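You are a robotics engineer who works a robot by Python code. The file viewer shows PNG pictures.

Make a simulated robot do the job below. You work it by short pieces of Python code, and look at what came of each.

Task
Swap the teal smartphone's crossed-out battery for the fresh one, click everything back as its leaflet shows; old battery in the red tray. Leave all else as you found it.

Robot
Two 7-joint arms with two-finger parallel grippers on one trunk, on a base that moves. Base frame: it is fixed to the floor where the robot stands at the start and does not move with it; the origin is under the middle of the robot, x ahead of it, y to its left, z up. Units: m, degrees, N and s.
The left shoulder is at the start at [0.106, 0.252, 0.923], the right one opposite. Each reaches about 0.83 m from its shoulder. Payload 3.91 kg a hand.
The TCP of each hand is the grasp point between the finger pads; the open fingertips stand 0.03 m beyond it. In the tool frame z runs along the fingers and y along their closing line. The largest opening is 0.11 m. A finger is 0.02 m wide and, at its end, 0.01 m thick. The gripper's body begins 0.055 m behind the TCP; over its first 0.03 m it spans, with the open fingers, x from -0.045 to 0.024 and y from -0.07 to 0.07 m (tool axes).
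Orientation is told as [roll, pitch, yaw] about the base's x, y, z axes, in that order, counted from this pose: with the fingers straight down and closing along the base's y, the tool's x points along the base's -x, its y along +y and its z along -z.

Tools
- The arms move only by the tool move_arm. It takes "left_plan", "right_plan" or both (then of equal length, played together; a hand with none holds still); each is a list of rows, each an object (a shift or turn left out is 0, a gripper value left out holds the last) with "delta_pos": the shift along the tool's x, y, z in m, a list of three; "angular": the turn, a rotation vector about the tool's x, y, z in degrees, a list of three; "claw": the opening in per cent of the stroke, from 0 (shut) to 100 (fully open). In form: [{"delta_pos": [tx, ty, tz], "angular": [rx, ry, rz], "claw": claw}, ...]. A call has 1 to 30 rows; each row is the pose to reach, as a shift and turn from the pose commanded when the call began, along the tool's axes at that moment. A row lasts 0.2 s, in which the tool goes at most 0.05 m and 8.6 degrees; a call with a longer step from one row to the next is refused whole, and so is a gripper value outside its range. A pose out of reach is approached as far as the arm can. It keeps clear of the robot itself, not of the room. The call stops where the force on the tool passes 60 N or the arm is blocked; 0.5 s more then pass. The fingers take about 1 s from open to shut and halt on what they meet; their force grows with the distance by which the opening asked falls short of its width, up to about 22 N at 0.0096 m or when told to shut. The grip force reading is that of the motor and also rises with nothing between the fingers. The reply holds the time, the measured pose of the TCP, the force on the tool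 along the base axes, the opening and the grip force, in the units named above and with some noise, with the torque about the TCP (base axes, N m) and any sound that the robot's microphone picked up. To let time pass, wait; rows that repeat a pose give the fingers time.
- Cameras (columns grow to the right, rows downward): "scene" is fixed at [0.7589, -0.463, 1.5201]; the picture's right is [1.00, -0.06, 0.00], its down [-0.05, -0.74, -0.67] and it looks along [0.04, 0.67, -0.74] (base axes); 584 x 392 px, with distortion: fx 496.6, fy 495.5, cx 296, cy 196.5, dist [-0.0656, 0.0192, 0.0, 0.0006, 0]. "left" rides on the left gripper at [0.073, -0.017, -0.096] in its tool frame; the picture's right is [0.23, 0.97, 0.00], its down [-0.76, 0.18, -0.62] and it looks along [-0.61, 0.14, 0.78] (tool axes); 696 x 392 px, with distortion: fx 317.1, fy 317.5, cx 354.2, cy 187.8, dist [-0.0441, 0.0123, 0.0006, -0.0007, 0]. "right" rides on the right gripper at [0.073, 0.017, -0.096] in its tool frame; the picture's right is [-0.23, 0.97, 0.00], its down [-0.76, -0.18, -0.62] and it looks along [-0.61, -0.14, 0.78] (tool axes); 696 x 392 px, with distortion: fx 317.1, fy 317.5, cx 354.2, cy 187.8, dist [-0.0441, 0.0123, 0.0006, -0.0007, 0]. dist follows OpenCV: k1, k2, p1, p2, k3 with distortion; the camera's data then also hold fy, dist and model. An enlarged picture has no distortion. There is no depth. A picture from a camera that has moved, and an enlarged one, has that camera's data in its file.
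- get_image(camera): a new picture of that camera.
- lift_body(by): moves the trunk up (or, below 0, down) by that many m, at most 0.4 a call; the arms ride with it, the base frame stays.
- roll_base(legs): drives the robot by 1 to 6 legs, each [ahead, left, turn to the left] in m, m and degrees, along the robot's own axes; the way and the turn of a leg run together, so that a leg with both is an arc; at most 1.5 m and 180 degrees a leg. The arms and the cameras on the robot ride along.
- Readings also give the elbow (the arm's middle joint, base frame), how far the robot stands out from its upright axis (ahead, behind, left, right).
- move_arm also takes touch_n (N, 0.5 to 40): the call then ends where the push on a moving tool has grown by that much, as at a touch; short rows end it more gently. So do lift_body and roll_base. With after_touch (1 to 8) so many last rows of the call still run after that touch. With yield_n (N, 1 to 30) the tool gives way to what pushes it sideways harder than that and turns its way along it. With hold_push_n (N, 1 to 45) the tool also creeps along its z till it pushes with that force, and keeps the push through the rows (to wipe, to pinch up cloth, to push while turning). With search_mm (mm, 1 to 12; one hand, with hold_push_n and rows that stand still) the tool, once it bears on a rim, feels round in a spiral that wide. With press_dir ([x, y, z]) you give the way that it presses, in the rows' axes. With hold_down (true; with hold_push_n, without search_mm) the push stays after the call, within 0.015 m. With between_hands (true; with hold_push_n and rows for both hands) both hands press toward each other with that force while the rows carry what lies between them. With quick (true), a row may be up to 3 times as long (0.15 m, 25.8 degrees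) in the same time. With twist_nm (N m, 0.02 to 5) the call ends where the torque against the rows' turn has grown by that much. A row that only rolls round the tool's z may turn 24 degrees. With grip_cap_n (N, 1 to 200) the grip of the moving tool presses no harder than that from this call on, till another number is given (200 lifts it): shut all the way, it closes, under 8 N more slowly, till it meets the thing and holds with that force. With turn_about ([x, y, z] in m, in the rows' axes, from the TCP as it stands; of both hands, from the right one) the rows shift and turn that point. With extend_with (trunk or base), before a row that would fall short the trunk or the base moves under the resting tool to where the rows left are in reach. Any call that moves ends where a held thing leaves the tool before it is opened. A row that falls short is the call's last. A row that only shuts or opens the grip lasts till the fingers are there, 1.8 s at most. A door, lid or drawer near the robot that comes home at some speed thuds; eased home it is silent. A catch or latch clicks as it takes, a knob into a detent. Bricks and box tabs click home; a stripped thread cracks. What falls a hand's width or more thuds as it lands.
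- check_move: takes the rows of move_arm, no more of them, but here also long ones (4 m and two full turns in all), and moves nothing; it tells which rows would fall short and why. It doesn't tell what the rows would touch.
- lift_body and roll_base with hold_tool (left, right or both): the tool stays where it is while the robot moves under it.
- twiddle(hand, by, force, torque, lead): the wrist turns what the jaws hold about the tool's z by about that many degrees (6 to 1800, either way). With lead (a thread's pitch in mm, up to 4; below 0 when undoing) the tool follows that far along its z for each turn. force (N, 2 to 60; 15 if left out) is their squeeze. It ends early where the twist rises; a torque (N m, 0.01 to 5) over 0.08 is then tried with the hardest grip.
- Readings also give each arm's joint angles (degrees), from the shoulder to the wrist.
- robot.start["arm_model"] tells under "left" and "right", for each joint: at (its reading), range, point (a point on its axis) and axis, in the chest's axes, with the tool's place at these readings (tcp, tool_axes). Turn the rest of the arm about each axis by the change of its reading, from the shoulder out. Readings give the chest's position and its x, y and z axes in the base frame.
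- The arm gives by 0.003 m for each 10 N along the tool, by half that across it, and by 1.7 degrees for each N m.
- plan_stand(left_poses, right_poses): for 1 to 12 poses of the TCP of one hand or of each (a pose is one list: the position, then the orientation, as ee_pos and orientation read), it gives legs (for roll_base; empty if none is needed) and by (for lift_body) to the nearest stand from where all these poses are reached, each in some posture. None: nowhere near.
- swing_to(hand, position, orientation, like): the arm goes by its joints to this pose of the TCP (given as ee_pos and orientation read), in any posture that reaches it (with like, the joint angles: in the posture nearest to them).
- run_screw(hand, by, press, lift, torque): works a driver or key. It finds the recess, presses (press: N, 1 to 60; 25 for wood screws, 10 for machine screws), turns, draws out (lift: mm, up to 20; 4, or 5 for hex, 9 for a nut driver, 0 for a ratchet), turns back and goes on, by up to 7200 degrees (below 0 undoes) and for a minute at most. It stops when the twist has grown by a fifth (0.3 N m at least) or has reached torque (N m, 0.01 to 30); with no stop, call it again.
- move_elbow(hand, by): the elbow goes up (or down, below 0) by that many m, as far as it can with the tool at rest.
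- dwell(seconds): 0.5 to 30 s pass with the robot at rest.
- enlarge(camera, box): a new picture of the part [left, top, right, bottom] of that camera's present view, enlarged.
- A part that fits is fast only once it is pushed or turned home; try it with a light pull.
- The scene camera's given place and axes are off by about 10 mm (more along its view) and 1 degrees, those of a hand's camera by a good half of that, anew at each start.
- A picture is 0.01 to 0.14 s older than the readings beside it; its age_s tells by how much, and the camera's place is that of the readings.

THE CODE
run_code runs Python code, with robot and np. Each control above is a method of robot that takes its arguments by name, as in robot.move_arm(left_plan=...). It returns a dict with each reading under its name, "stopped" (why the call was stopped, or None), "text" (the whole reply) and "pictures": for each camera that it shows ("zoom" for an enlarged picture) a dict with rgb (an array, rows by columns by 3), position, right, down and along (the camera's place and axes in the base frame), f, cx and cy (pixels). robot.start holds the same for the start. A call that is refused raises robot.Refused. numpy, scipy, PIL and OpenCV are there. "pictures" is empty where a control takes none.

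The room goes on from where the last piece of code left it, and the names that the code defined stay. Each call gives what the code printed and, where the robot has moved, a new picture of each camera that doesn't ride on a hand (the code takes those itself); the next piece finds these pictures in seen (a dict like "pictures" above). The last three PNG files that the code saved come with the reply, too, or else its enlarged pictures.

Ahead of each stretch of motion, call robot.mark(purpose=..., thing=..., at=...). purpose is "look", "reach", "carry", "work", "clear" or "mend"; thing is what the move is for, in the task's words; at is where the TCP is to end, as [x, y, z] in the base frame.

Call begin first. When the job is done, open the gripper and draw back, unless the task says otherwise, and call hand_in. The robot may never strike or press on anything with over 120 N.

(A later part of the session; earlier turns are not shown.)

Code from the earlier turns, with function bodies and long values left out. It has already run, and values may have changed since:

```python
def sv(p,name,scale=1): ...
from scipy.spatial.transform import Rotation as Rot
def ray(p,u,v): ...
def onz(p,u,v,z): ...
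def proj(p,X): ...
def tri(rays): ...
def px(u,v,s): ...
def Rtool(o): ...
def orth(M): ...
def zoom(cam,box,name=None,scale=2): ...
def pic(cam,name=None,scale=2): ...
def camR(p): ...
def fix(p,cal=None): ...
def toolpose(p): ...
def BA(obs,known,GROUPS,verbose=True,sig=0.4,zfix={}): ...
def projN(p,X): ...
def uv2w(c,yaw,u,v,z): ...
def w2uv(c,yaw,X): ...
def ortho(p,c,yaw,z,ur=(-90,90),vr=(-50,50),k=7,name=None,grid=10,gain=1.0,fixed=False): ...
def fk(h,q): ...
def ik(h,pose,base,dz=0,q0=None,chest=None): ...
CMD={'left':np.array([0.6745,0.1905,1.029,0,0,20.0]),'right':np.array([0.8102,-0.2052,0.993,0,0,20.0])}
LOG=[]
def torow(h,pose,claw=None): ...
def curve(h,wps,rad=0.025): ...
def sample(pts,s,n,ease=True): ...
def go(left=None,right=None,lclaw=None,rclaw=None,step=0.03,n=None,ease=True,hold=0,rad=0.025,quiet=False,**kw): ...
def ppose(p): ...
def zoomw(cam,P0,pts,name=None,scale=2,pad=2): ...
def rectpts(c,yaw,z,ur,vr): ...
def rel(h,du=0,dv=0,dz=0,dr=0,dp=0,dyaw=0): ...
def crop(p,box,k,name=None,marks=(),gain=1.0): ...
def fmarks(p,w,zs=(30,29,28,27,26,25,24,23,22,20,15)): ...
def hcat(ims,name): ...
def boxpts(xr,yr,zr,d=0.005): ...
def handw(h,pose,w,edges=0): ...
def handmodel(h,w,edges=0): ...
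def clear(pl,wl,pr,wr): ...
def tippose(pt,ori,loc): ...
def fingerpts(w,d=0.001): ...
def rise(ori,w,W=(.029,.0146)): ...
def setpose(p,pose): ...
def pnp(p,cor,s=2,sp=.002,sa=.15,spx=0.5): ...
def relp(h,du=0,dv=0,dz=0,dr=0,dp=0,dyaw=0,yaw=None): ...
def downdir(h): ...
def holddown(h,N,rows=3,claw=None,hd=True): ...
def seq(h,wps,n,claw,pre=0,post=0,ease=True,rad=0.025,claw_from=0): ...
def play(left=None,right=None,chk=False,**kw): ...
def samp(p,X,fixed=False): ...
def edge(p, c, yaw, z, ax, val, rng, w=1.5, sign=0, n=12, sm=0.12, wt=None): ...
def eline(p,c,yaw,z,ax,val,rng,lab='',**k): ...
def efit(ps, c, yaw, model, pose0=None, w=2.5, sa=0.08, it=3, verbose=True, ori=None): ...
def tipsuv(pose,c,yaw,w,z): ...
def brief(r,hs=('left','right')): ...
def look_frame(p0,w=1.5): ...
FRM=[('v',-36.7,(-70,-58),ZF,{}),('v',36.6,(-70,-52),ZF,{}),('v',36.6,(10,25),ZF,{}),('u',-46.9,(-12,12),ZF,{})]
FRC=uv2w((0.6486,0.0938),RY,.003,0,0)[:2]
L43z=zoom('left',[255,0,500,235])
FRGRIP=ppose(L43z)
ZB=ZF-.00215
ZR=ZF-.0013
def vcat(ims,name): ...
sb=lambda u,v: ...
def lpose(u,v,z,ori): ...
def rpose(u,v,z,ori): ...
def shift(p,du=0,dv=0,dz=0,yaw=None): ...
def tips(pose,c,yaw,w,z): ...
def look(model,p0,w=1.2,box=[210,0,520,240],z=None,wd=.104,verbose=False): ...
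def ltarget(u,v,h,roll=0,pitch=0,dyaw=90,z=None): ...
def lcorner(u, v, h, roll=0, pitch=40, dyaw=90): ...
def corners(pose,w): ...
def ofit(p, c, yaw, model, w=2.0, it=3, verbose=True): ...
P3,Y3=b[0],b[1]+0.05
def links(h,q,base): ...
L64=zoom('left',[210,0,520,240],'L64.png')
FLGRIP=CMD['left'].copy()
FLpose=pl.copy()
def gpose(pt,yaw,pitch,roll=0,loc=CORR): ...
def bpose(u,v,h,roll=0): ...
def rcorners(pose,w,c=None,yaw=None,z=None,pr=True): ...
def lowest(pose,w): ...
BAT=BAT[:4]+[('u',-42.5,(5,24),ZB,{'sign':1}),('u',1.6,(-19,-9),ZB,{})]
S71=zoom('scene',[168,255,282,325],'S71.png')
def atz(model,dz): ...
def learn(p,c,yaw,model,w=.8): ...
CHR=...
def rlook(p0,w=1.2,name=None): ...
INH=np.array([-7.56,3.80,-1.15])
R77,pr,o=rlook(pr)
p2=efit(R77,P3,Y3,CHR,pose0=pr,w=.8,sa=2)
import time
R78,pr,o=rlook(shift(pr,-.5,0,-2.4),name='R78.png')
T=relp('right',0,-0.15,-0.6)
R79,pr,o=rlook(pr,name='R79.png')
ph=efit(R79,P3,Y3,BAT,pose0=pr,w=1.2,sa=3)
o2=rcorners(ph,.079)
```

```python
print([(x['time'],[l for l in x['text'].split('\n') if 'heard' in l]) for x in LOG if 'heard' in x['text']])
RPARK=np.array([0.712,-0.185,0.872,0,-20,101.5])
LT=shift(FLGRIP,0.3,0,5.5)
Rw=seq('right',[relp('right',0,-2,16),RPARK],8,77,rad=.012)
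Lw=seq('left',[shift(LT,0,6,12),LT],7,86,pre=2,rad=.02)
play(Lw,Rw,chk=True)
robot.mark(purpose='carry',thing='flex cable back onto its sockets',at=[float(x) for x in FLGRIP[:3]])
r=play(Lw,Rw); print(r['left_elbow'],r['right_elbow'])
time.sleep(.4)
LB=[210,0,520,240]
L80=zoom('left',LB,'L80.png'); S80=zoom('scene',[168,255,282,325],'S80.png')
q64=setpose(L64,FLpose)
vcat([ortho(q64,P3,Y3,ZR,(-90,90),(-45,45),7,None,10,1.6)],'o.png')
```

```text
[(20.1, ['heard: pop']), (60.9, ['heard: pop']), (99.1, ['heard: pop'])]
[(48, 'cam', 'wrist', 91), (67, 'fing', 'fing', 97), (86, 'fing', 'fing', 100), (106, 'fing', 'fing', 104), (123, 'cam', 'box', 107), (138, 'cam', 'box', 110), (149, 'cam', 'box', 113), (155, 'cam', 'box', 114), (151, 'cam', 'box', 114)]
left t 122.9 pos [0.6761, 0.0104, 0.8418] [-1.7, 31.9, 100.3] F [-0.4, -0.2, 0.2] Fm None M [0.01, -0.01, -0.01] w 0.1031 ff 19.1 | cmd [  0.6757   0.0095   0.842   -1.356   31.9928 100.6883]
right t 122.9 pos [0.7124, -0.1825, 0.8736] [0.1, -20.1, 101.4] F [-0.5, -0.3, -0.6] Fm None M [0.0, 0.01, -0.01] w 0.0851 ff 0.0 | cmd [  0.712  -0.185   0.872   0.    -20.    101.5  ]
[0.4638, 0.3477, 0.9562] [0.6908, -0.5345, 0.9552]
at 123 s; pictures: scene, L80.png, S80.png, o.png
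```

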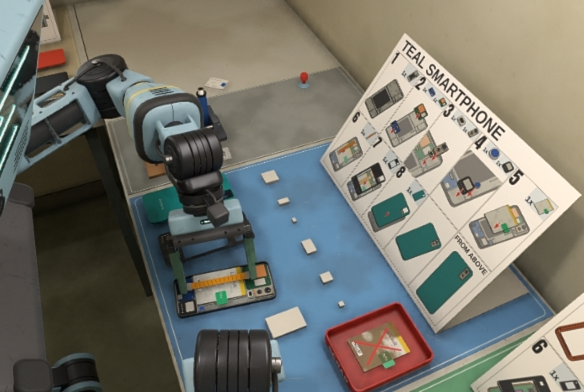

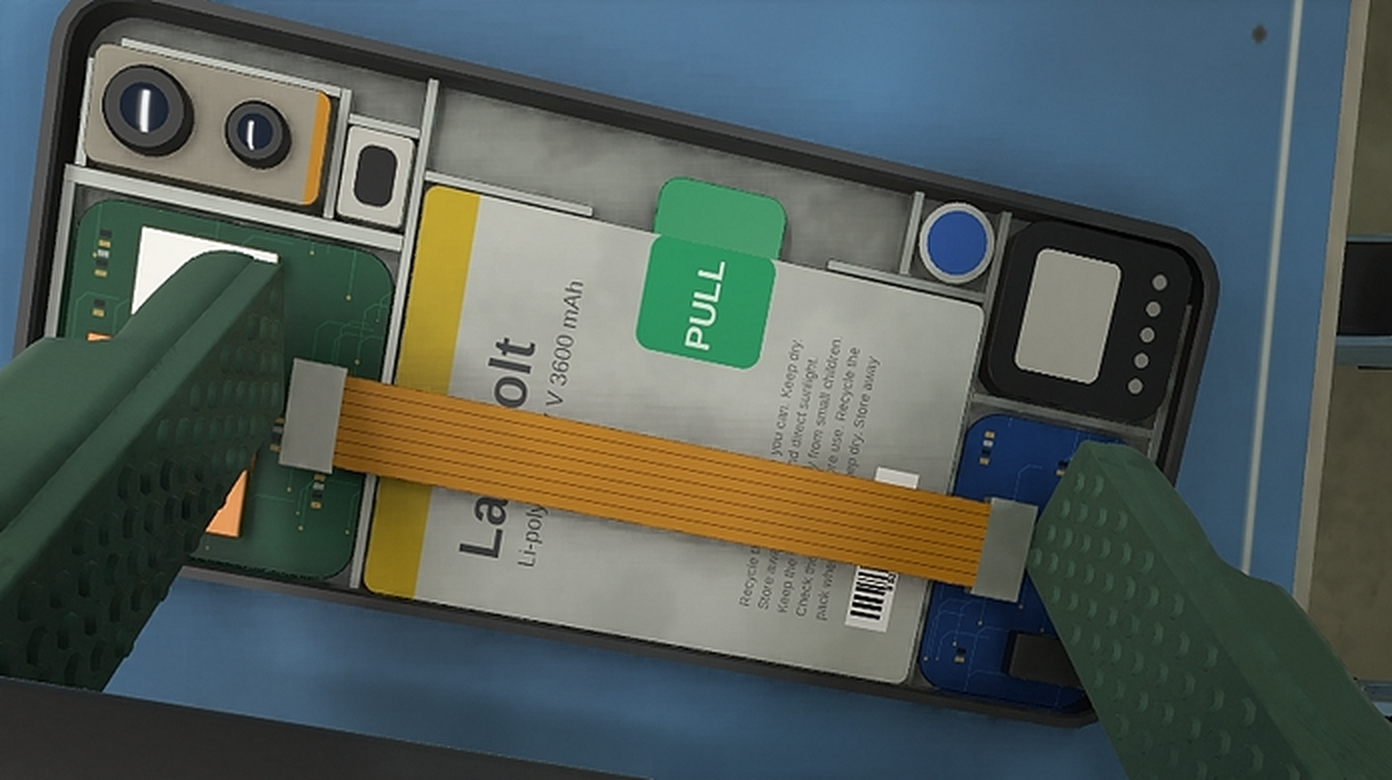

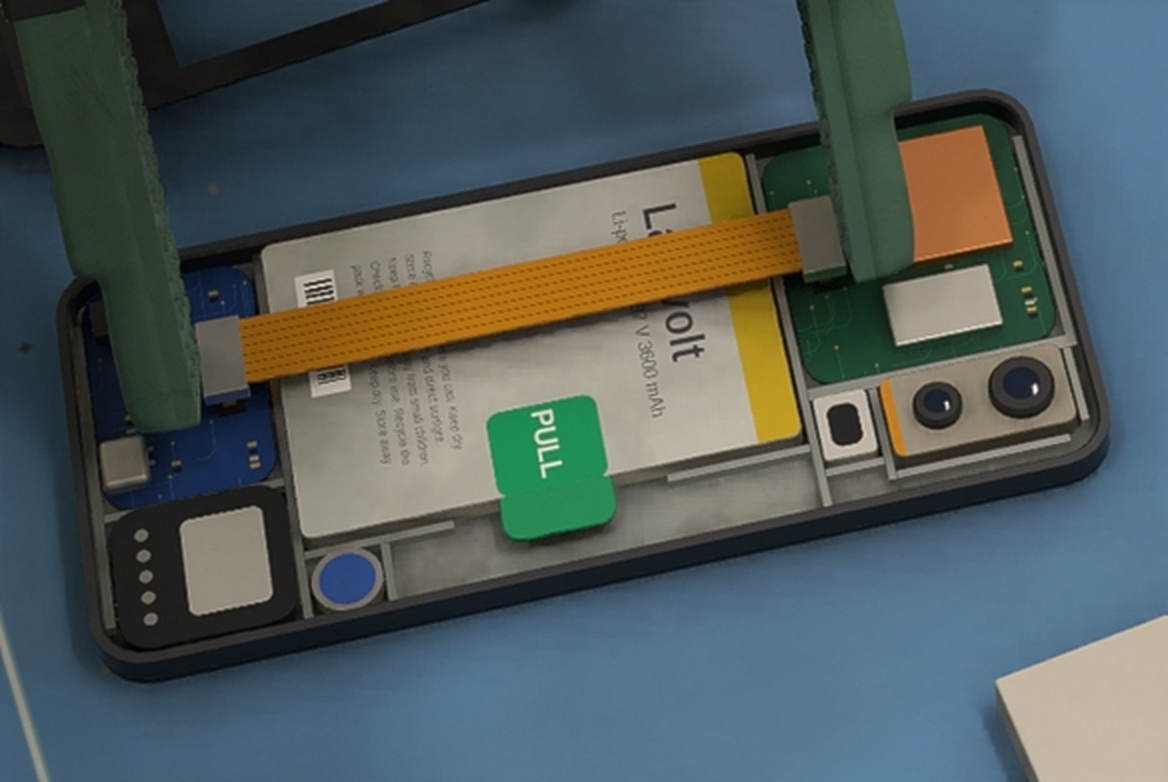

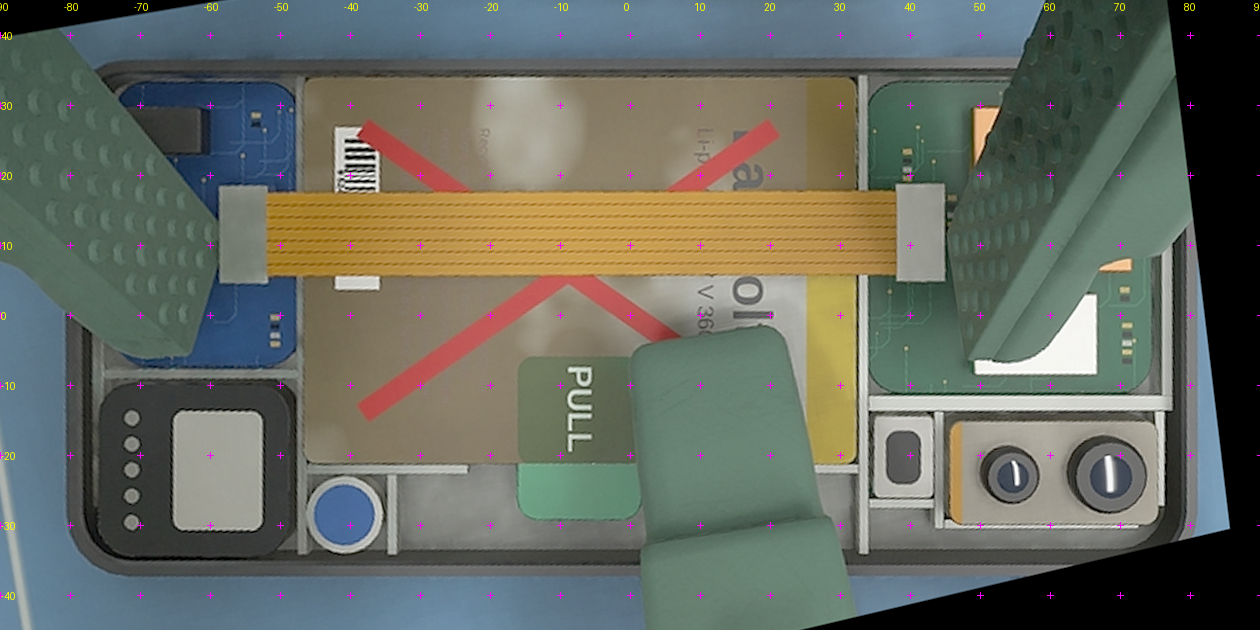

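```python
CHL=learn(q64,P3,Y3,[('v',-37.1,(-68,-2),ZR,{}),('v',-37.0,(36,50),ZR,{}),('u',81.0,(-25,10),ZR,{}),('u',-80.7,(-25,3),ZR,{}),('u',-49.0,(-33,-23),ZB-.0023,{'sign':1}),('u',34.4,(20,31),ZB-.0023,{'sign':-1}),('v',-11.7,(44,66),ZB-.0023,{}),('v',36.7,(-60,45),ZR,{})])
FLM=learn(q64,P3,Y3,[('u',-52.1,(7,17),ZB+.00065,{}),('u',38.1,(7,17),ZB+.00065,{}),('v',17.75,(-30,15),ZB+.0005,{'sign':-1,'wt':[1,0,-1]}),('v',5.7,(-3,22),ZB+.0005,{'sign':1,'wt':[1,0,-1]}),('v',5.7,(-32,-14),ZB+.0005,{'sign':1,'wt':[1,0,-1]})],w=.6)
def llook(p0,w=1.2,name=None,model=None):
    z=zoom('left',LB,name); p=efit(z,P3,Y3,model or CHL,pose0=p0,w=w); return z,p,corners(p,.104)
o0=corners(FLpose,.104)
L80,pl,o=llook(shift(FLpose,0,1.5,4.7),w=1.5)
ph=efit(L80,P3,Y3,FLM,pose0=FLpose,w=.6,ori=FLpose[3:]); o2=corners(ph,.104)
print('offset',(o-o0).round(2), 'in hand',(o2-o0).round(2))
```

```text
-37.1 v=-37.28 at -35  ang 0.05 sd 0.006 n12
-37.0 v=-37.21 at 43  ang -0.06 sd 0.017 n12
81.0 u=81.02 at -13  ang 0.04 sd 0.004 n8
-80.7 u=-80.68 at -11  ang 0.28 sd 0.010 n11
-49.0 u=-48.79 at -28  ang 0.30 sd 0.023 n12
34.4 u=34.49 at 26  ang 0.08 sd 0.022 n12
-11.7 v=-12.07 at 55  ang 0.09 sd 0.006 n12
36.7 v=36.73 at -7  ang 0.15 sd 0.012 n12
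-52.1 u=-52.06 at 12  ang 0.23 sd 0.010 n12
38.1 u=38.12 at 12  ang 0.07 sd 0.019 n12
17.75 v=17.65 at -8  ang 0.26 sd 0.050 n12
5.7 v=5.76 at 10  ang 0.10 sd 0.019 n12
5.7 v=5.66 at -23  ang 0.15 sd 0.020 n12
 corners far/mid/near [[45.12, 11.96, -0.73], [-6.87, 12.1, -1.98], [-58.85, 12.25, -3.22]]
 res [(0, -0.01, 0.02), (1, -0.01, 0.01), (2, -0.06, 0.03), (3, -0.27, 0.06), (4, 0.03, 0.03), (5, 0.08, 0.01), (6, 0.27, 0.01), (7, -0.14, 0.25)]
 pose [  0.6775   0.0106   0.8438  -1.6882  31.9404 100.2253] d [1.72 2.1  2.5 ] [-0.04  0.   -0.2 ]
 corners far/mid/near [[45.46, 12.98, 4.94], [-6.53, 13.24, 3.64], [-58.51, 13.51, 2.34]]
 res [(0, 0.0, 0.01), (1, -0.0, 0.01), (2, 0.01, 0.03), (3, -0.02, 0.01), (4, 0.01, 0.02)]
 pose [  0.6774   0.0093   0.8384  -1.6082  31.795  100.32  ] d [ 1.71  0.82 -2.94] [ 0.   -0.   -0.08]
 corners far/mid/near [[45.16, 11.86, -0.58], [-6.82, 12.08, -1.82], [-58.8, 12.3, -3.06]]
offset [[0.34 1.03 5.67]
 [0.34 1.14 5.61]
 [0.35 1.26 5.55]] in hand [[ 0.05 -0.09  0.15]
 [ 0.05 -0.02  0.15]
 [ 0.05  0.05  0.15]]
at 123 s; pictures: 367_zoom.png
```

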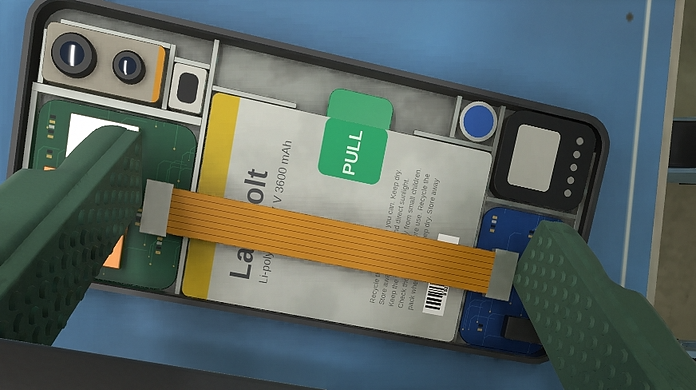

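```python
ZI=ZB-.0023
CHL=learn(q64,P3,Y3,[('v',-37.2,(-68,-2),ZR,{'sign':-1,'wt':[-1,0,1]}),('u',81.0,(-25,-5),ZR,{'sign':1,'wt':[-1,0,1]}),('u',-80.8,(-25,3),ZR,{'sign':-1,'wt':[-1,0,1]}),('u',-49.0,(-33,-23),ZI,{'sign':1}),('u',34.4,(20,31),ZI,{'sign':-1}),('u',34.4,(-8,3),ZI,{'sign':-1}),('v',-11.8,(44,66),ZI,{'sign':-1}),('v',-14.0,(48,72),ZI,{'sign':1}),('v',-23.4,(-33,-25),ZI,{'sign':1}),('v',35.1,(-40,25),ZR,{'sign':1})],w=.6)
pl=efit(L80,P3,Y3,CHL,pose0=pl,w=.8); o=corners(pl,.104); print((o-o2).round(2))
vcat([ortho(q64,P3,Y3,ZI,(-90,90),(-45,45),7,None,10,1.3),ortho(setpose(L80,pl),P3,Y3,ZI,(-90,90),(-45,45),7,None,10,1.3)],'o.png')
```

```text
-37.2 v=-37.27 at -35  ang 0.04 sd 0.005 n12
81.0 u=81.02 at -15  ang 0.04 sd 0.007 n12
-80.8 u=-80.68 at -11  ang 0.24 sd 0.010 n11
-49.0 u=-48.79 at -28  ang 0.41 sd 0.020 n11
34.4 u=34.49 at 26  ang 0.08 sd 0.022 n12
34.4 u=34.52 at -2  ang 0.06 sd 0.010 n12
-11.8 v=-12.08 at 55  ang 0.09 sd 0.007 n12
-14.0 v=-14.22 at 60  ang 0.07 sd 0.005 n12
-23.4 v=-23.41 at -29  ang -0.00 sd 0.023 n12
35.1 v=35.17 at -8  ang 0.15 sd 0.007 n12
 res [(0, -0.0, 0.01), (1, 0.01, 0.01), (2, 0.01, 43246.35), (3, -0.02, 0.02), (4, -0.0, 0.02), (5, 0.02, 0.02), (6, -0.01, 0.01), (7, 0.0, 0.01), (8, 0.03, 0.02), (9, -0.07, 0.1)]
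 pose [  0.677    0.0099   0.8422  -1.635   31.9378 100.2184] d [1.27 1.41 0.91] [ 0.02 -0.   -0.21]
 corners far/mid/near [[44.85, 12.37, 3.31], [-7.13, 12.66, 2.05], [-59.12, 12.95, 0.79]]
[[-0.31  0.5   3.89]
 [-0.31  0.58  3.87]
 [-0.31  0.66  3.86]]
at 123 s; pictures: o.png
```

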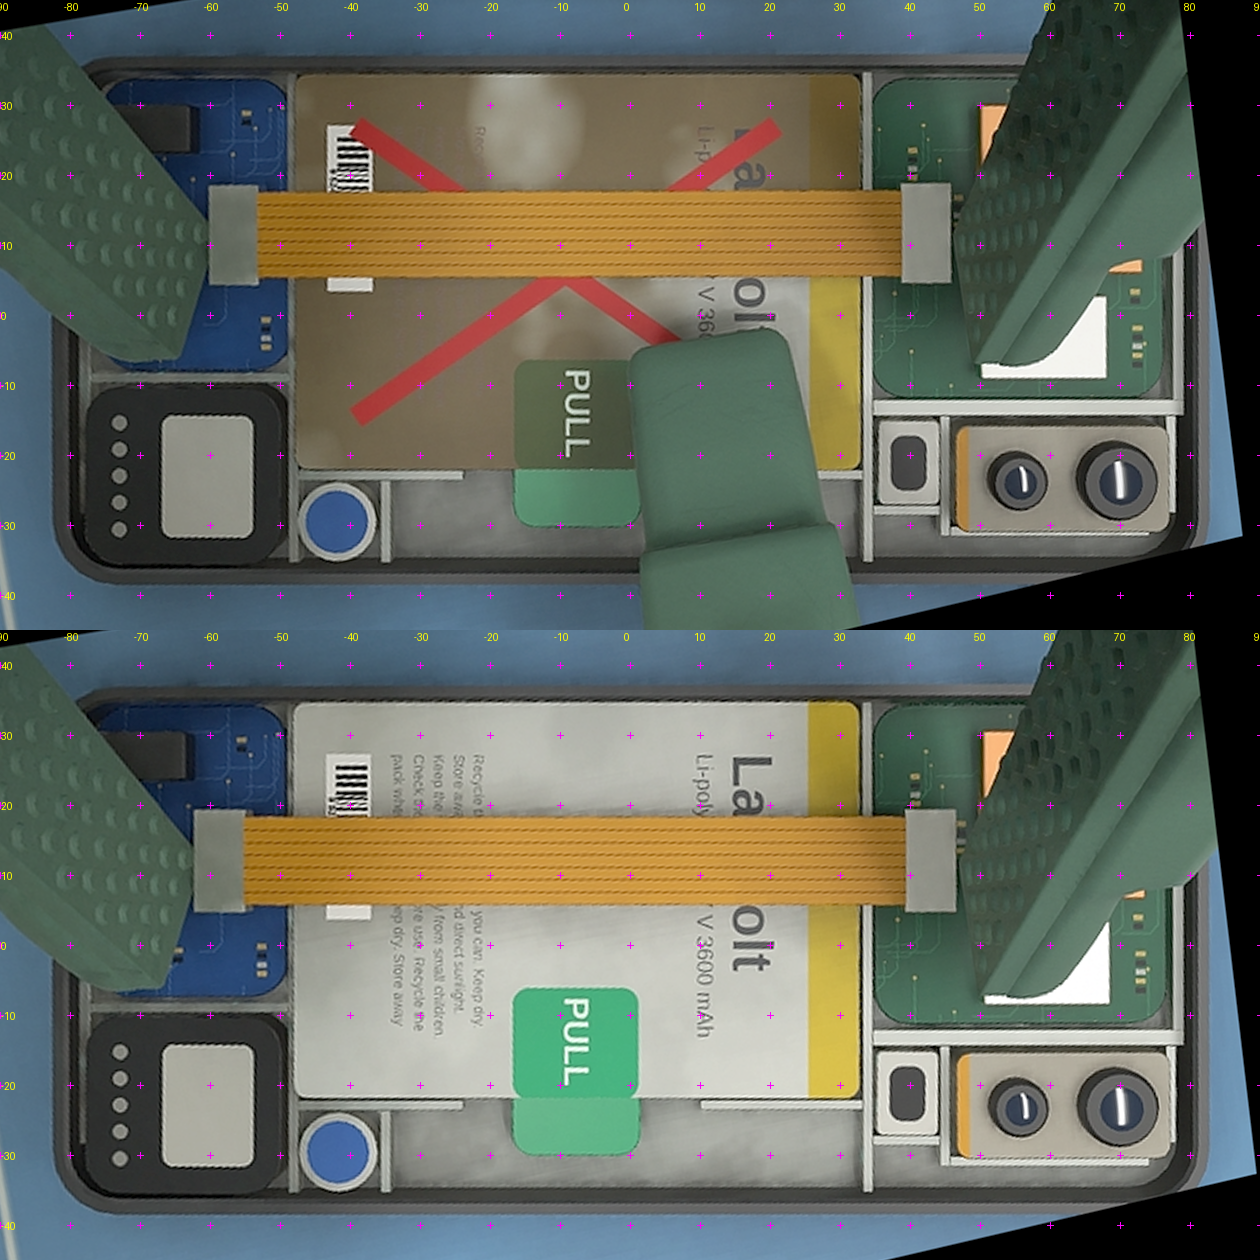

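```python
CHL[2]=(CHL[2][0],CHL[2][1],(-25,-3))+CHL[2][3:]
r=play(seq('left',[relp('left',0.25,-0.45,-2.8,dyaw=.08)],2,86))
time.sleep(.5)
L81,pl,o=llook(shift(pl,.25,-.45,-2.8),w=1.0,name='L81.png'); print((o-o2).round(2))
```

```text
left t 123.8 pos [0.6772, 0.0078, 0.8392] [-1.6, 31.9, 100.3] F [-1.0, -0.3, 0.3] Fm None M [-0.01, 0.02, -0.02] w 0.1031 ff 18.6 | cmd [  0.676    0.0091   0.8392  -1.356   31.9928 100.7683]
right t 123.8 pos [0.7124, -0.1823, 0.8737] [0.1, -20.1, 101.4] F [0.0, 0.9, 0.4] Fm None M [0.0, -0.03, -0.04] w 0.0851 ff 0.0 | cmd [  0.712  -0.185   0.872   0.    -20.    101.5  ]
 res [(0, -0.02, 0.01), (1, -0.02, 0.01), (2, 0.0, 0.02), (3, -0.02, 0.02), (4, 0.01, 0.02), (5, 0.02, 0.01), (6, -0.0, 0.01), (7, 0.0, 0.01), (8, 0.02, 0.03), (9, -0.01, 0.1)]
 pose [  0.6786   0.0093   0.8393  -1.4896  32.0007 100.244 ] d [ 1.    1.48 -0.67] [-0.01  0.   -0.24]
 corners far/mid/near [[46.18, 11.38, 0.24], [-5.81, 11.72, -0.9], [-57.79, 12.06, -2.05]]
[[ 1.02 -0.48  0.83]
 [ 1.01 -0.36  0.92]
 [ 1.01 -0.24  1.01]]
at 124 s; pictures: scene, L81.png
```

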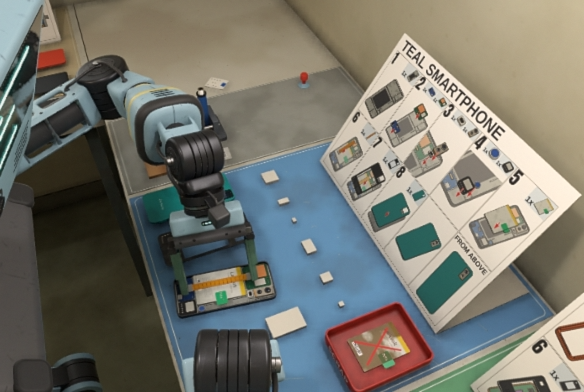

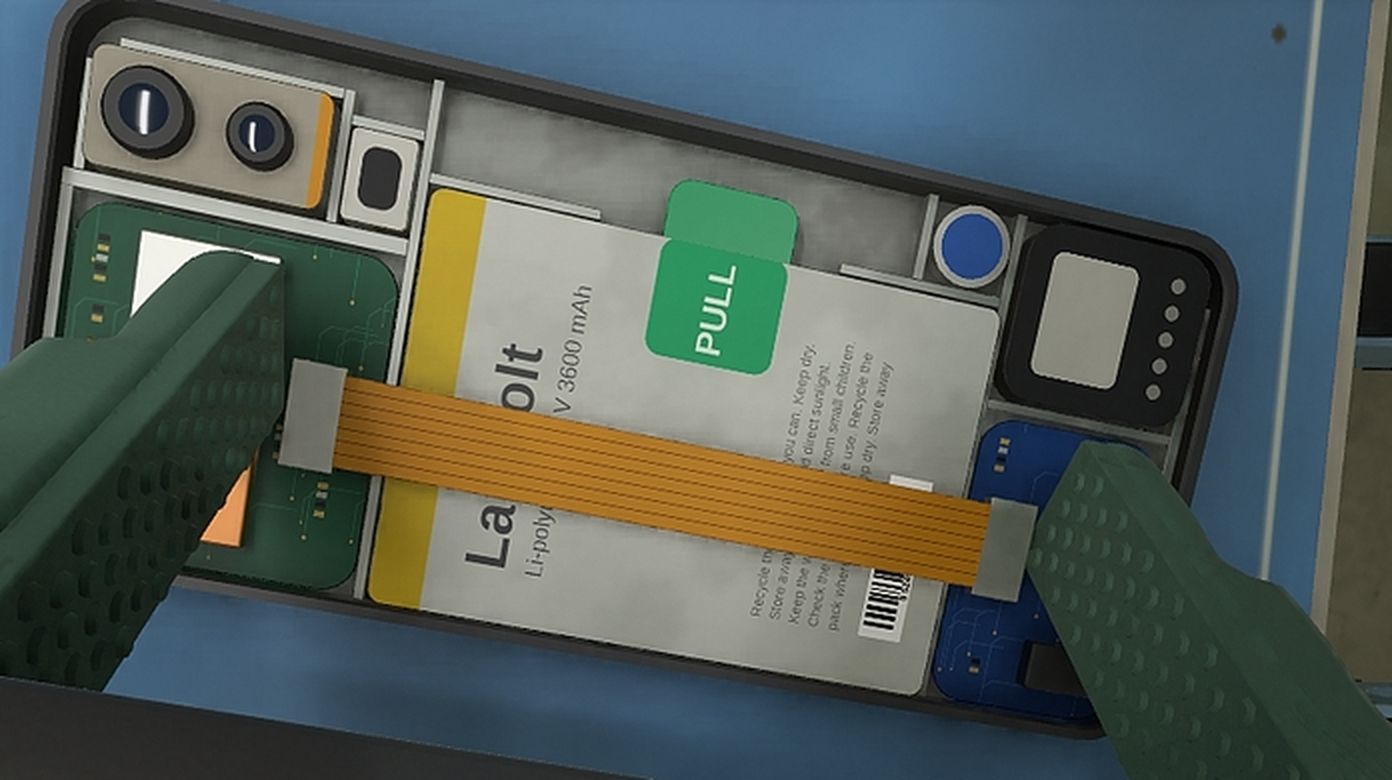

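```python
r=play(seq('left',[relp('left',-0.6,0.2,-0.2,dyaw=.08)],1,86))
time.sleep(.5)
L82,pl,o=llook(shift(pl,-.8,.3,-.2),w=1.0,name='L82.png'); print((o-o2).round(2))
```

```text
left t 124.1 pos [0.677, 0.0078, 0.8393] [-1.7, 31.9, 100.3] F [0.0, 0.8, 0.8] Fm None M [-0.02, -0.01, 0.01] w 0.1031 ff 19.0 | cmd [  0.6754   0.0092   0.839   -1.356   31.9928 100.8483]
right t 124.1 pos [0.7124, -0.1823, 0.8736] [0.1, -20.1, 101.4] F [0.2, -0.3, -0.2] Fm None M [0.0, -0.01, -0.03] w 0.0851 ff 0.0 | cmd [  0.712  -0.185   0.872   0.    -20.    101.5  ]
 res [(0, -0.01, 0.01), (1, -0.02, 0.01), (2, 0.0, 0.02), (3, -0.02, 0.02), (4, 0.01, 0.02), (5, 0.02, 0.01), (6, -0.01, 0.01), (7, 0.0, 0.01), (8, 0.02, 0.04), (9, -0.02, 0.09)]
 pose [  0.6783   0.0093   0.8393  -1.5165  31.9871 100.2442] d [ 1.03  1.51 -0.7 ] [-0.01  0.   -0.24]
 corners far/mid/near [[45.96, 11.41, 0.33], [-6.02, 11.74, -0.84], [-58.01, 12.06, -2.01]]
[[ 0.8  -0.45  0.91]
 [ 0.8  -0.34  0.99]
 [ 0.8  -0.23  1.06]]
at 124 s; pictures: scene, L82.png
```

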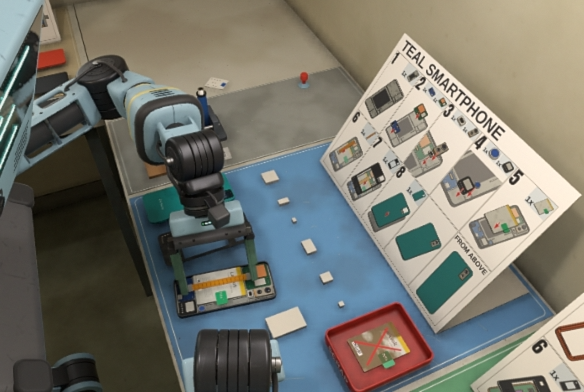

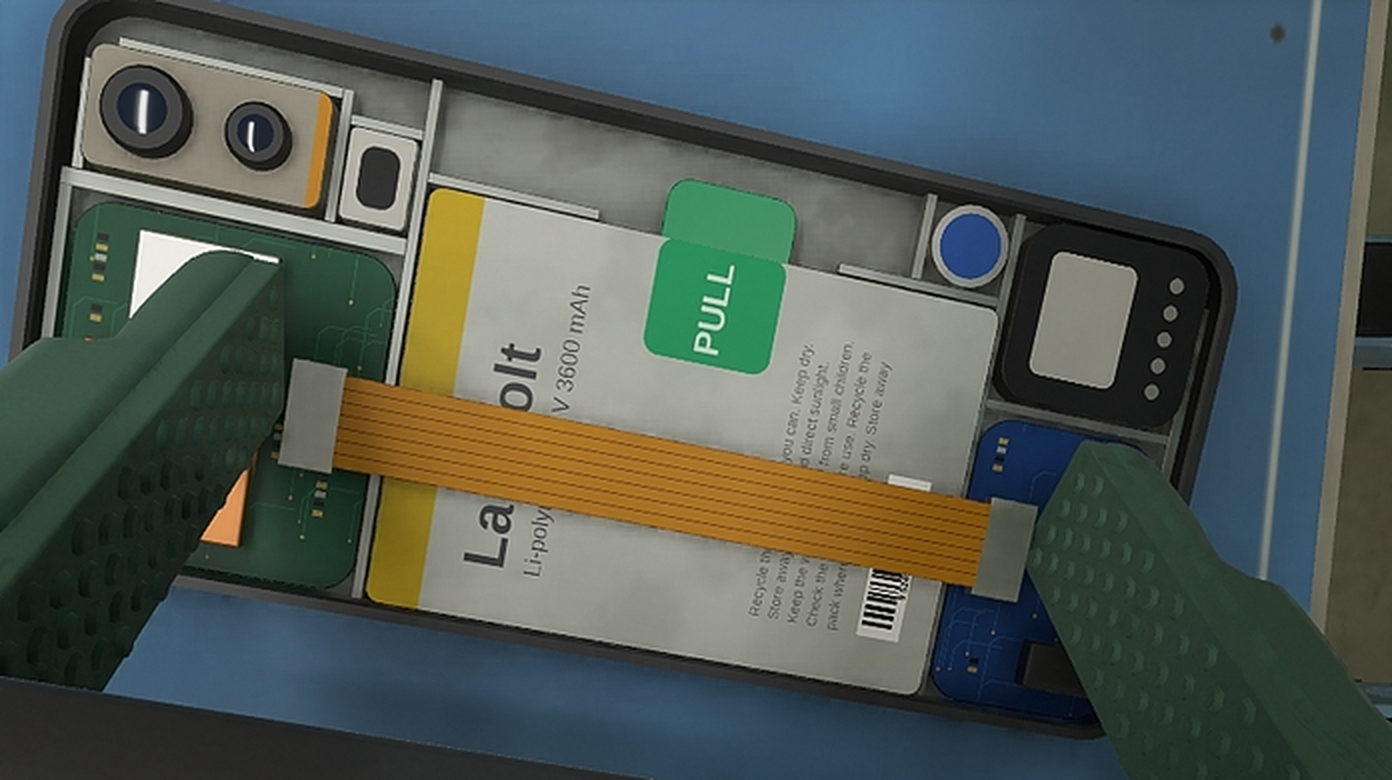

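```python
r=play([(relp('left',-0.7,0.3,-0.2,dyaw=.05),86),(relp('left',-0.7,0.3,-0.9,dyaw=.05),86)])
time.sleep(.5)
L83,pl,o=llook(shift(pl,-.7,.3,-.8),w=1.0,name='L83.png'); print((o-o2).round(2))
```

```text
left t 124.9 pos [0.6749, 0.009, 0.836] [-1.7, 31.9, 100.3] F [-0.8, -0.4, 0.9] Fm None M [-0.01, 0.03, -0.03] w 0.1031 ff 18.7 | cmd [  0.6746   0.0094   0.8381  -1.356   31.9928 100.8983]
right t 124.9 pos [0.7125, -0.1823, 0.8736] [0.1, -20.1, 101.4] F [0.0, -0.8, -0.4] Fm None M [0.01, 0.0, 0.01] w 0.0851 ff 0.0 | cmd [  0.712  -0.185   0.872   0.    -20.    101.5  ]
  >> ['heard: snap']
 res [(0, -0.0, 0.01), (1, 0.01, 0.01), (2, 0.01, 0.02), (3, -0.02, 0.02), (4, -0.01, 0.02), (5, 0.0, 0.01), (6, -0.01, 0.01), (7, -0.01, 0.01), (8, 0.02, 0.02), (9, -0.01, 0.09)]
 pose [  0.6774   0.0094   0.8382  -1.6032  31.9415 100.251 ] d [0.61 0.54 0.26] [ 0.01 -0.   -0.29]
 corners far/mid/near [[45.1, 11.79, -0.77], [-6.88, 12.07, -2.0], [-58.87, 12.35, -3.24]]
[[-0.06 -0.07 -0.18]
 [-0.06 -0.01 -0.18]
 [-0.06  0.06 -0.17]]
at 125 s; pictures: scene, L83.png
```

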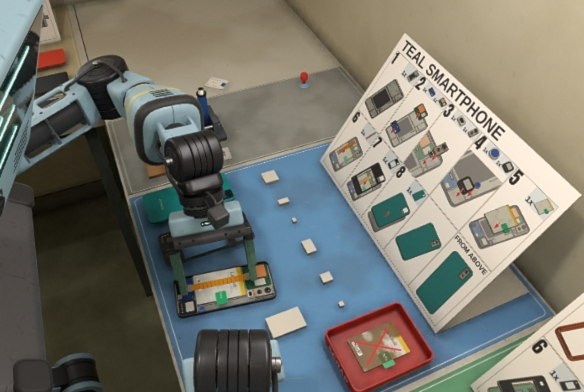

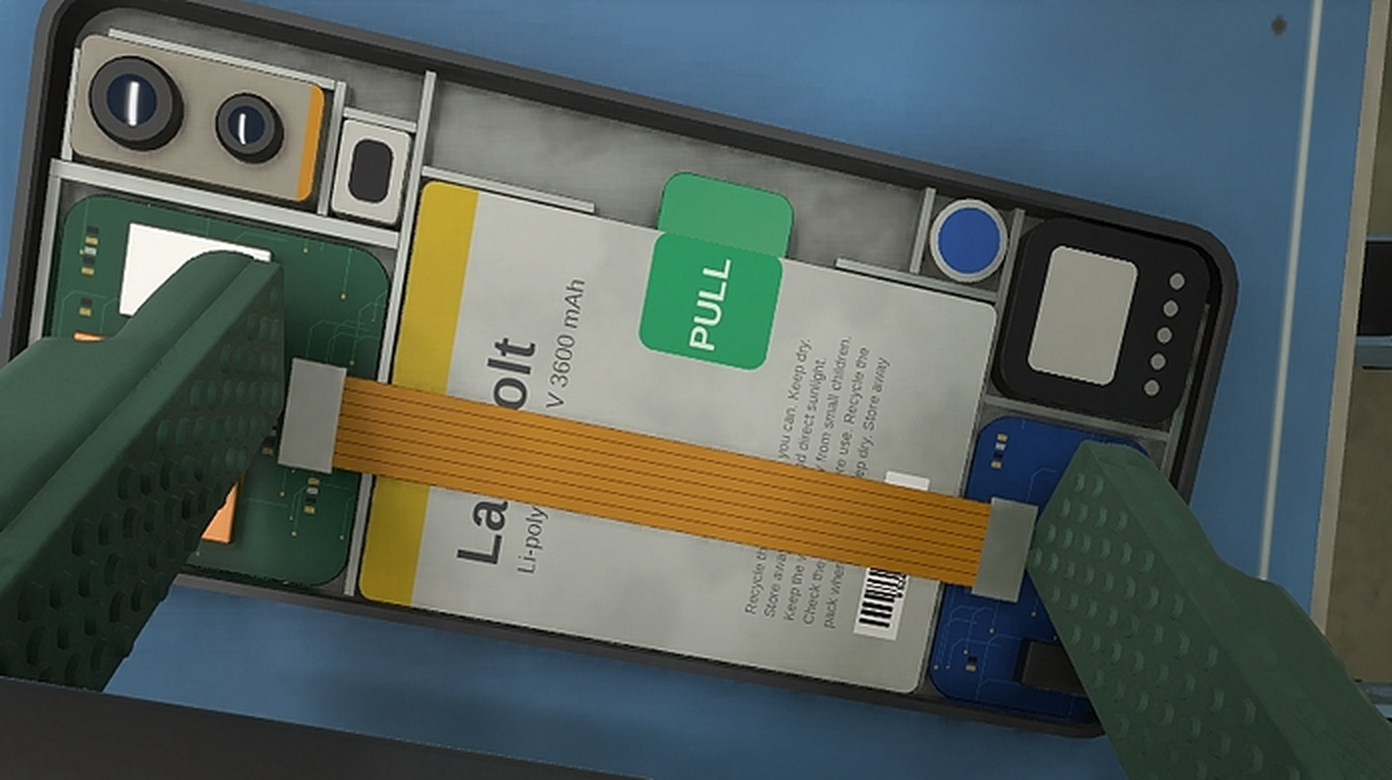

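```python
SEAT=CMD['left'].copy()
T=relp('left',0,0,2.0)
robot.mark(purpose='work',thing='flex cable (light pull to check)',at=[float(x) for x in T[:3]])
r=play(seq('left',[T],2,86,post=2))
time.sleep(.5)
L84,pl,o=llook(pl,w=1.0,name='L84.png'); print((o-o2).round(2))
ph=efit(L84,P3,Y3,FLM,pose0=pl,w=.6); o3=corners(ph,.104); print('flex vs phone',(o-o3).round(2))
S84=zoom('scene',[168,255,282,325],'S84.png')
```

```text
left t 125.8 pos [0.6753, 0.0076, 0.839] [-1.7, 31.9, 100.2] F [-0.1, 0.5, -1.3] Fm [-0.06, -0.08, -0.79] M [0.0, 0.0, 0.01] w 0.1031 ff 18.8 | cmd [  0.6746   0.0094   0.8401  -1.356   31.9928 100.8983]
right t 125.8 pos [0.7125, -0.1823, 0.8736] [0.1, -20.1, 101.4] F [0.1, 0.7, -0.6] Fm [0.28, 0.08, -0.1] M [-0.01, 0.01, 0.02] w 0.0851 ff 0.1 | cmd [  0.712  -0.185   0.872   0.    -20.    101.5  ]
 res [(0, 0.01, 0.0), (1, 0.06, 0.01), (2, 0.04, 0.02), (3, -0.04, 0.02), (4, -0.04, 0.02), (5, -0.02, 0.02), (6, -0.02, 0.01), (7, -0.01, 0.01), (8, 0.03, 0.02), (9, -0.04, 0.1)]
 pose [  0.6773   0.0093   0.8382  -1.627   31.8157 100.2637] d [ 1.2   0.44 -2.  ] [ 0.04 -0.   -0.07]
 corners far/mid/near [[45.05, 11.82, -0.7], [-6.94, 12.08, -1.96], [-58.92, 12.34, -3.21]]
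[[-0.12 -0.04 -0.12]
 [-0.11  0.   -0.13]
 [-0.11  0.04 -0.15]]
 res [(0, -0.0, 0.01), (1, 0.0, 0.02), (2, 0.0, 0.03), (3, -0.02, 0.01), (4, 0.02, 0.02)]
 pose [  0.6774   0.0093   0.8382  -1.6626  31.8202 100.3006] d [ 1.24  0.44 -1.99] [ 0.    0.   -0.04]
 corners far/mid/near [[45.11, 11.86, -0.67], [-6.87, 12.07, -1.95], [-58.86, 12.27, -3.23]]
flex vs phone [[-0.06 -0.04 -0.04]
 [-0.06  0.01 -0.01]
 [-0.06  0.07  0.02]]
at 126 s; pictures: scene, L84.png, S84.png
```

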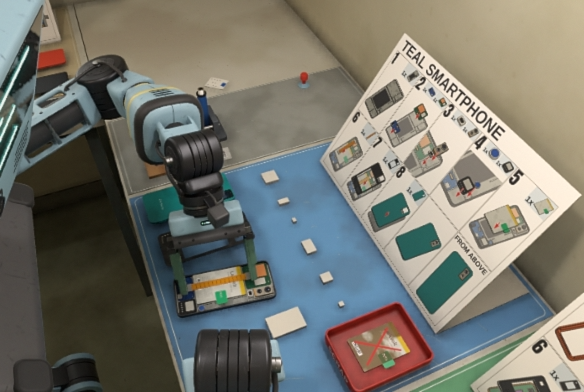

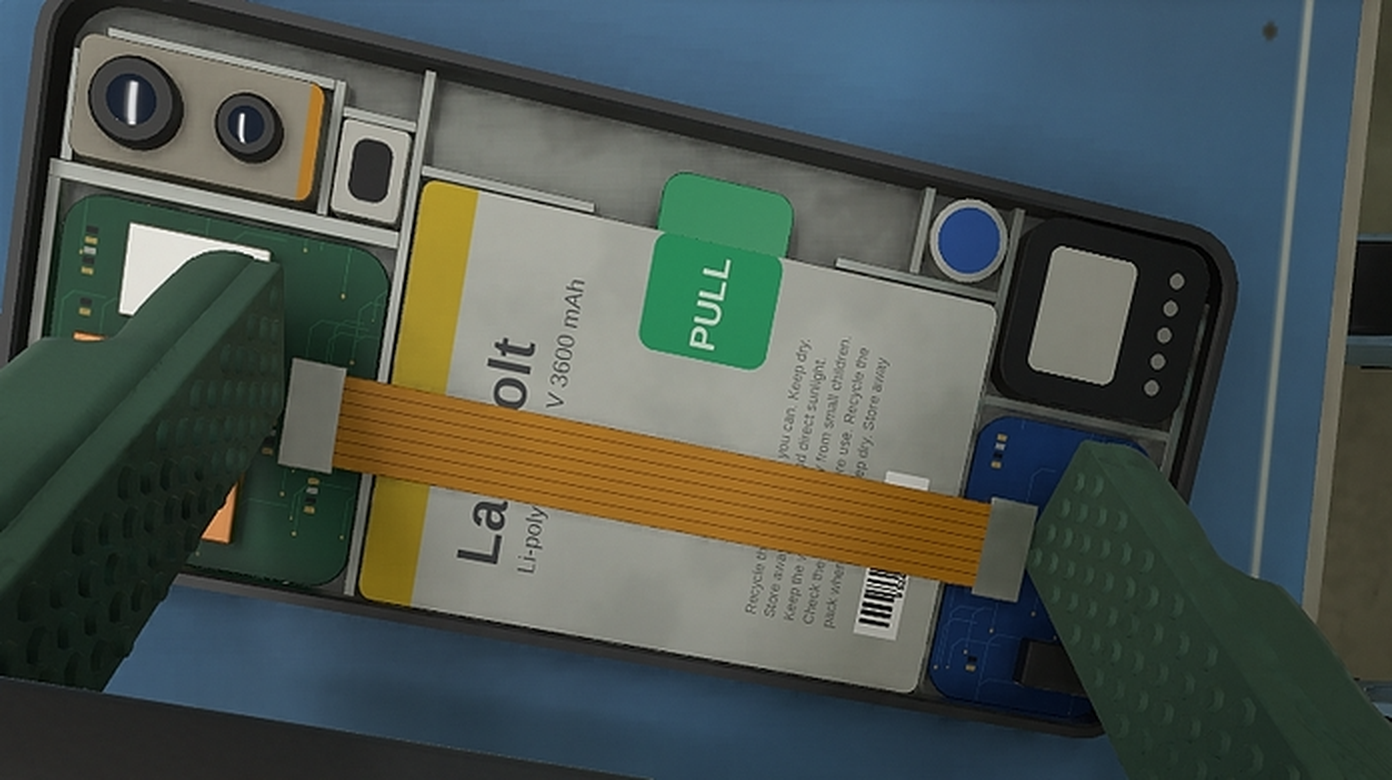

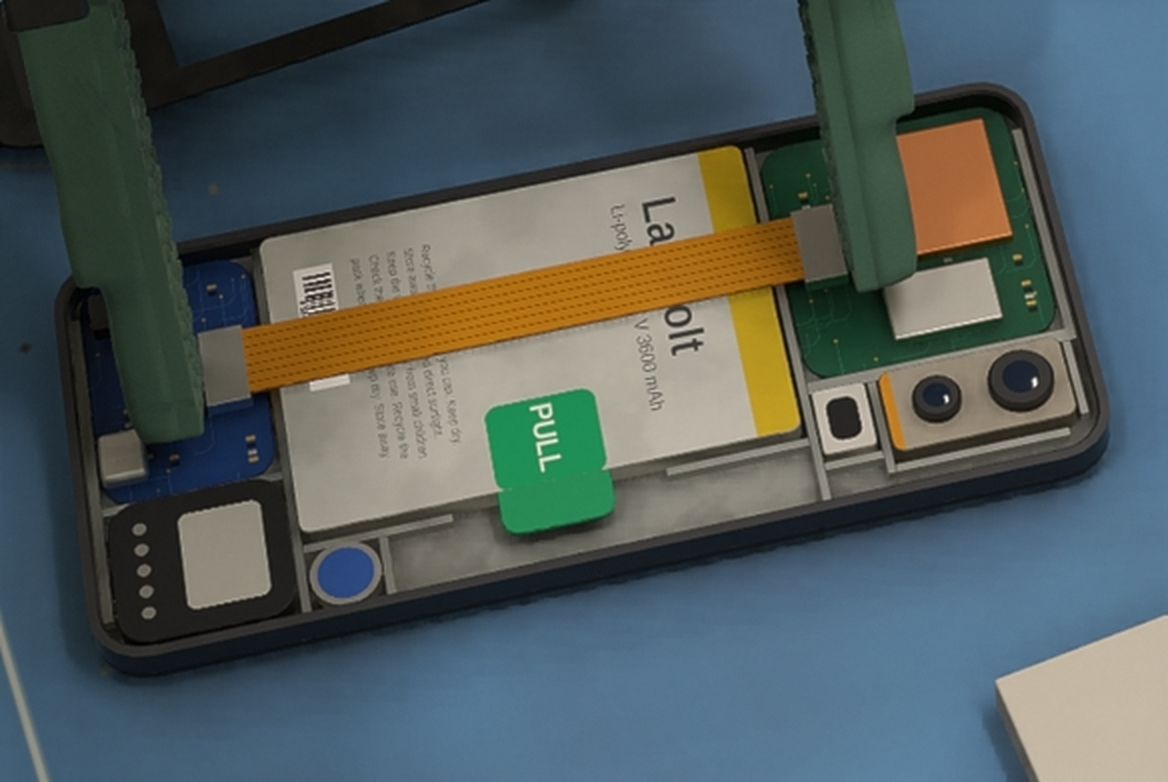

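```python
robot.mark(purpose='clear',thing='flex cable',at=[float(x) for x in SEAT[:3]])
r=play([(SEAT,86),(SEAT,86),(SEAT,99)])
print(FRM, FRC, FRGRIP)
T=np.array(FRGRIP,float); T[2]+=.006
a=relp('left',0,2,12); m=(a+T)/2; m[2]=0.858
Lw=seq('left',[a,m,T],15,33,rad=.015)
cl=[99,99,92,84,75,66,57,48,40,33,33,33,33,33,33]; Lw=[(p,c) for (p,_),c in zip(Lw,cl)]
print([float(lowest(p,c*.0011)) for p,c in Lw])
print([round(float(np.degrees(Rot.from_matrix(Rtool(Lw[i][0][3:]).T@Rtool(Lw[i+1][0][3:])).magnitude())),1) for i in range(14)])
robot.mark(purpose='reach',thing='inner frame',at=[float(x) for x in FRGRIP[:3]])
r=play(Lw); print(r['left_elbow'])
time.sleep(.5)
L0B=[240,0,540,250]
L85=zoom('left',L0B,'L85.png'); S85=zoom('scene',[168,255,282,325],'S85.png')
sv(L43z,'L43.png',2)
```

```text
left t 126.7 pos [0.6751, 0.009, 0.8376] [-1.7, 31.9, 100.3] F [-0.5, 1.0, -0.1] Fm [-0.31, 0.32, -0.25] M [-0.02, 0.01, -0.03] w 0.1092 ff 0.1 | cmd [  0.6746   0.0094   0.8381  -1.356   31.9928 100.8983]
right t 126.7 pos [0.7125, -0.1823, 0.8736] [0.1, -20.1, 101.4] F [0.4, -0.3, -0.3] Fm [0.19, 0.13, 0.12] M [0.0, 0.01, 0.0] w 0.0851 ff 0.0 | cmd [  0.712  -0.185   0.872   0.    -20.    101.5  ]
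[('v', -36.7, (-70, -58), 0.8094, {}), ('v', 36.6, (-70, -52), 0.8094, {}), ('v', 36.6, (10, 25), 0.8094, {}), ('u', -46.9, (-12, 12), 0.8094, {})] [0.6514 0.0949] [ 0.62    0.0817  0.8405 -0.1591  0.1029 20.4462]
[8.6, 10.2, 11.1, 12.2, 13.4, 14.9, 16.4, 16.7, 15.0, 13.3, 11.8, 10.6, 9.5, 8.7, 8.2]
[4.1, 5.3, 6.2, 6.9, 7.4, 7.7, 7.8, 7.7, 7.4, 6.9, 6.2, 5.2, 4.1, 2.8]
left t 130.0 pos [0.6214, 0.0806, 0.8455] [-0.4, -0.2, 20.3] F [-0.6, 0.3, 0.0] Fm None M [0.01, -0.02, 0.0] w 0.0359 ff 0.0 | cmd [ 0.62    0.0817  0.8465 -0.1591  0.1029 20.4462]
right t 130.0 pos [0.7124, -0.1822, 0.8736] [0.1, -20.1, 101.4] F [1.1, 0.1, 0.0] Fm None M [0.02, 0.01, -0.01] w 0.0851 ff 0.0 | cmd [  0.712  -0.185   0.872   0.    -20.    101.5  ]
[0.4637, 0.342, 0.9822]
at 130 s; pictures: scene, L85.png, S85.png, L43.png
```

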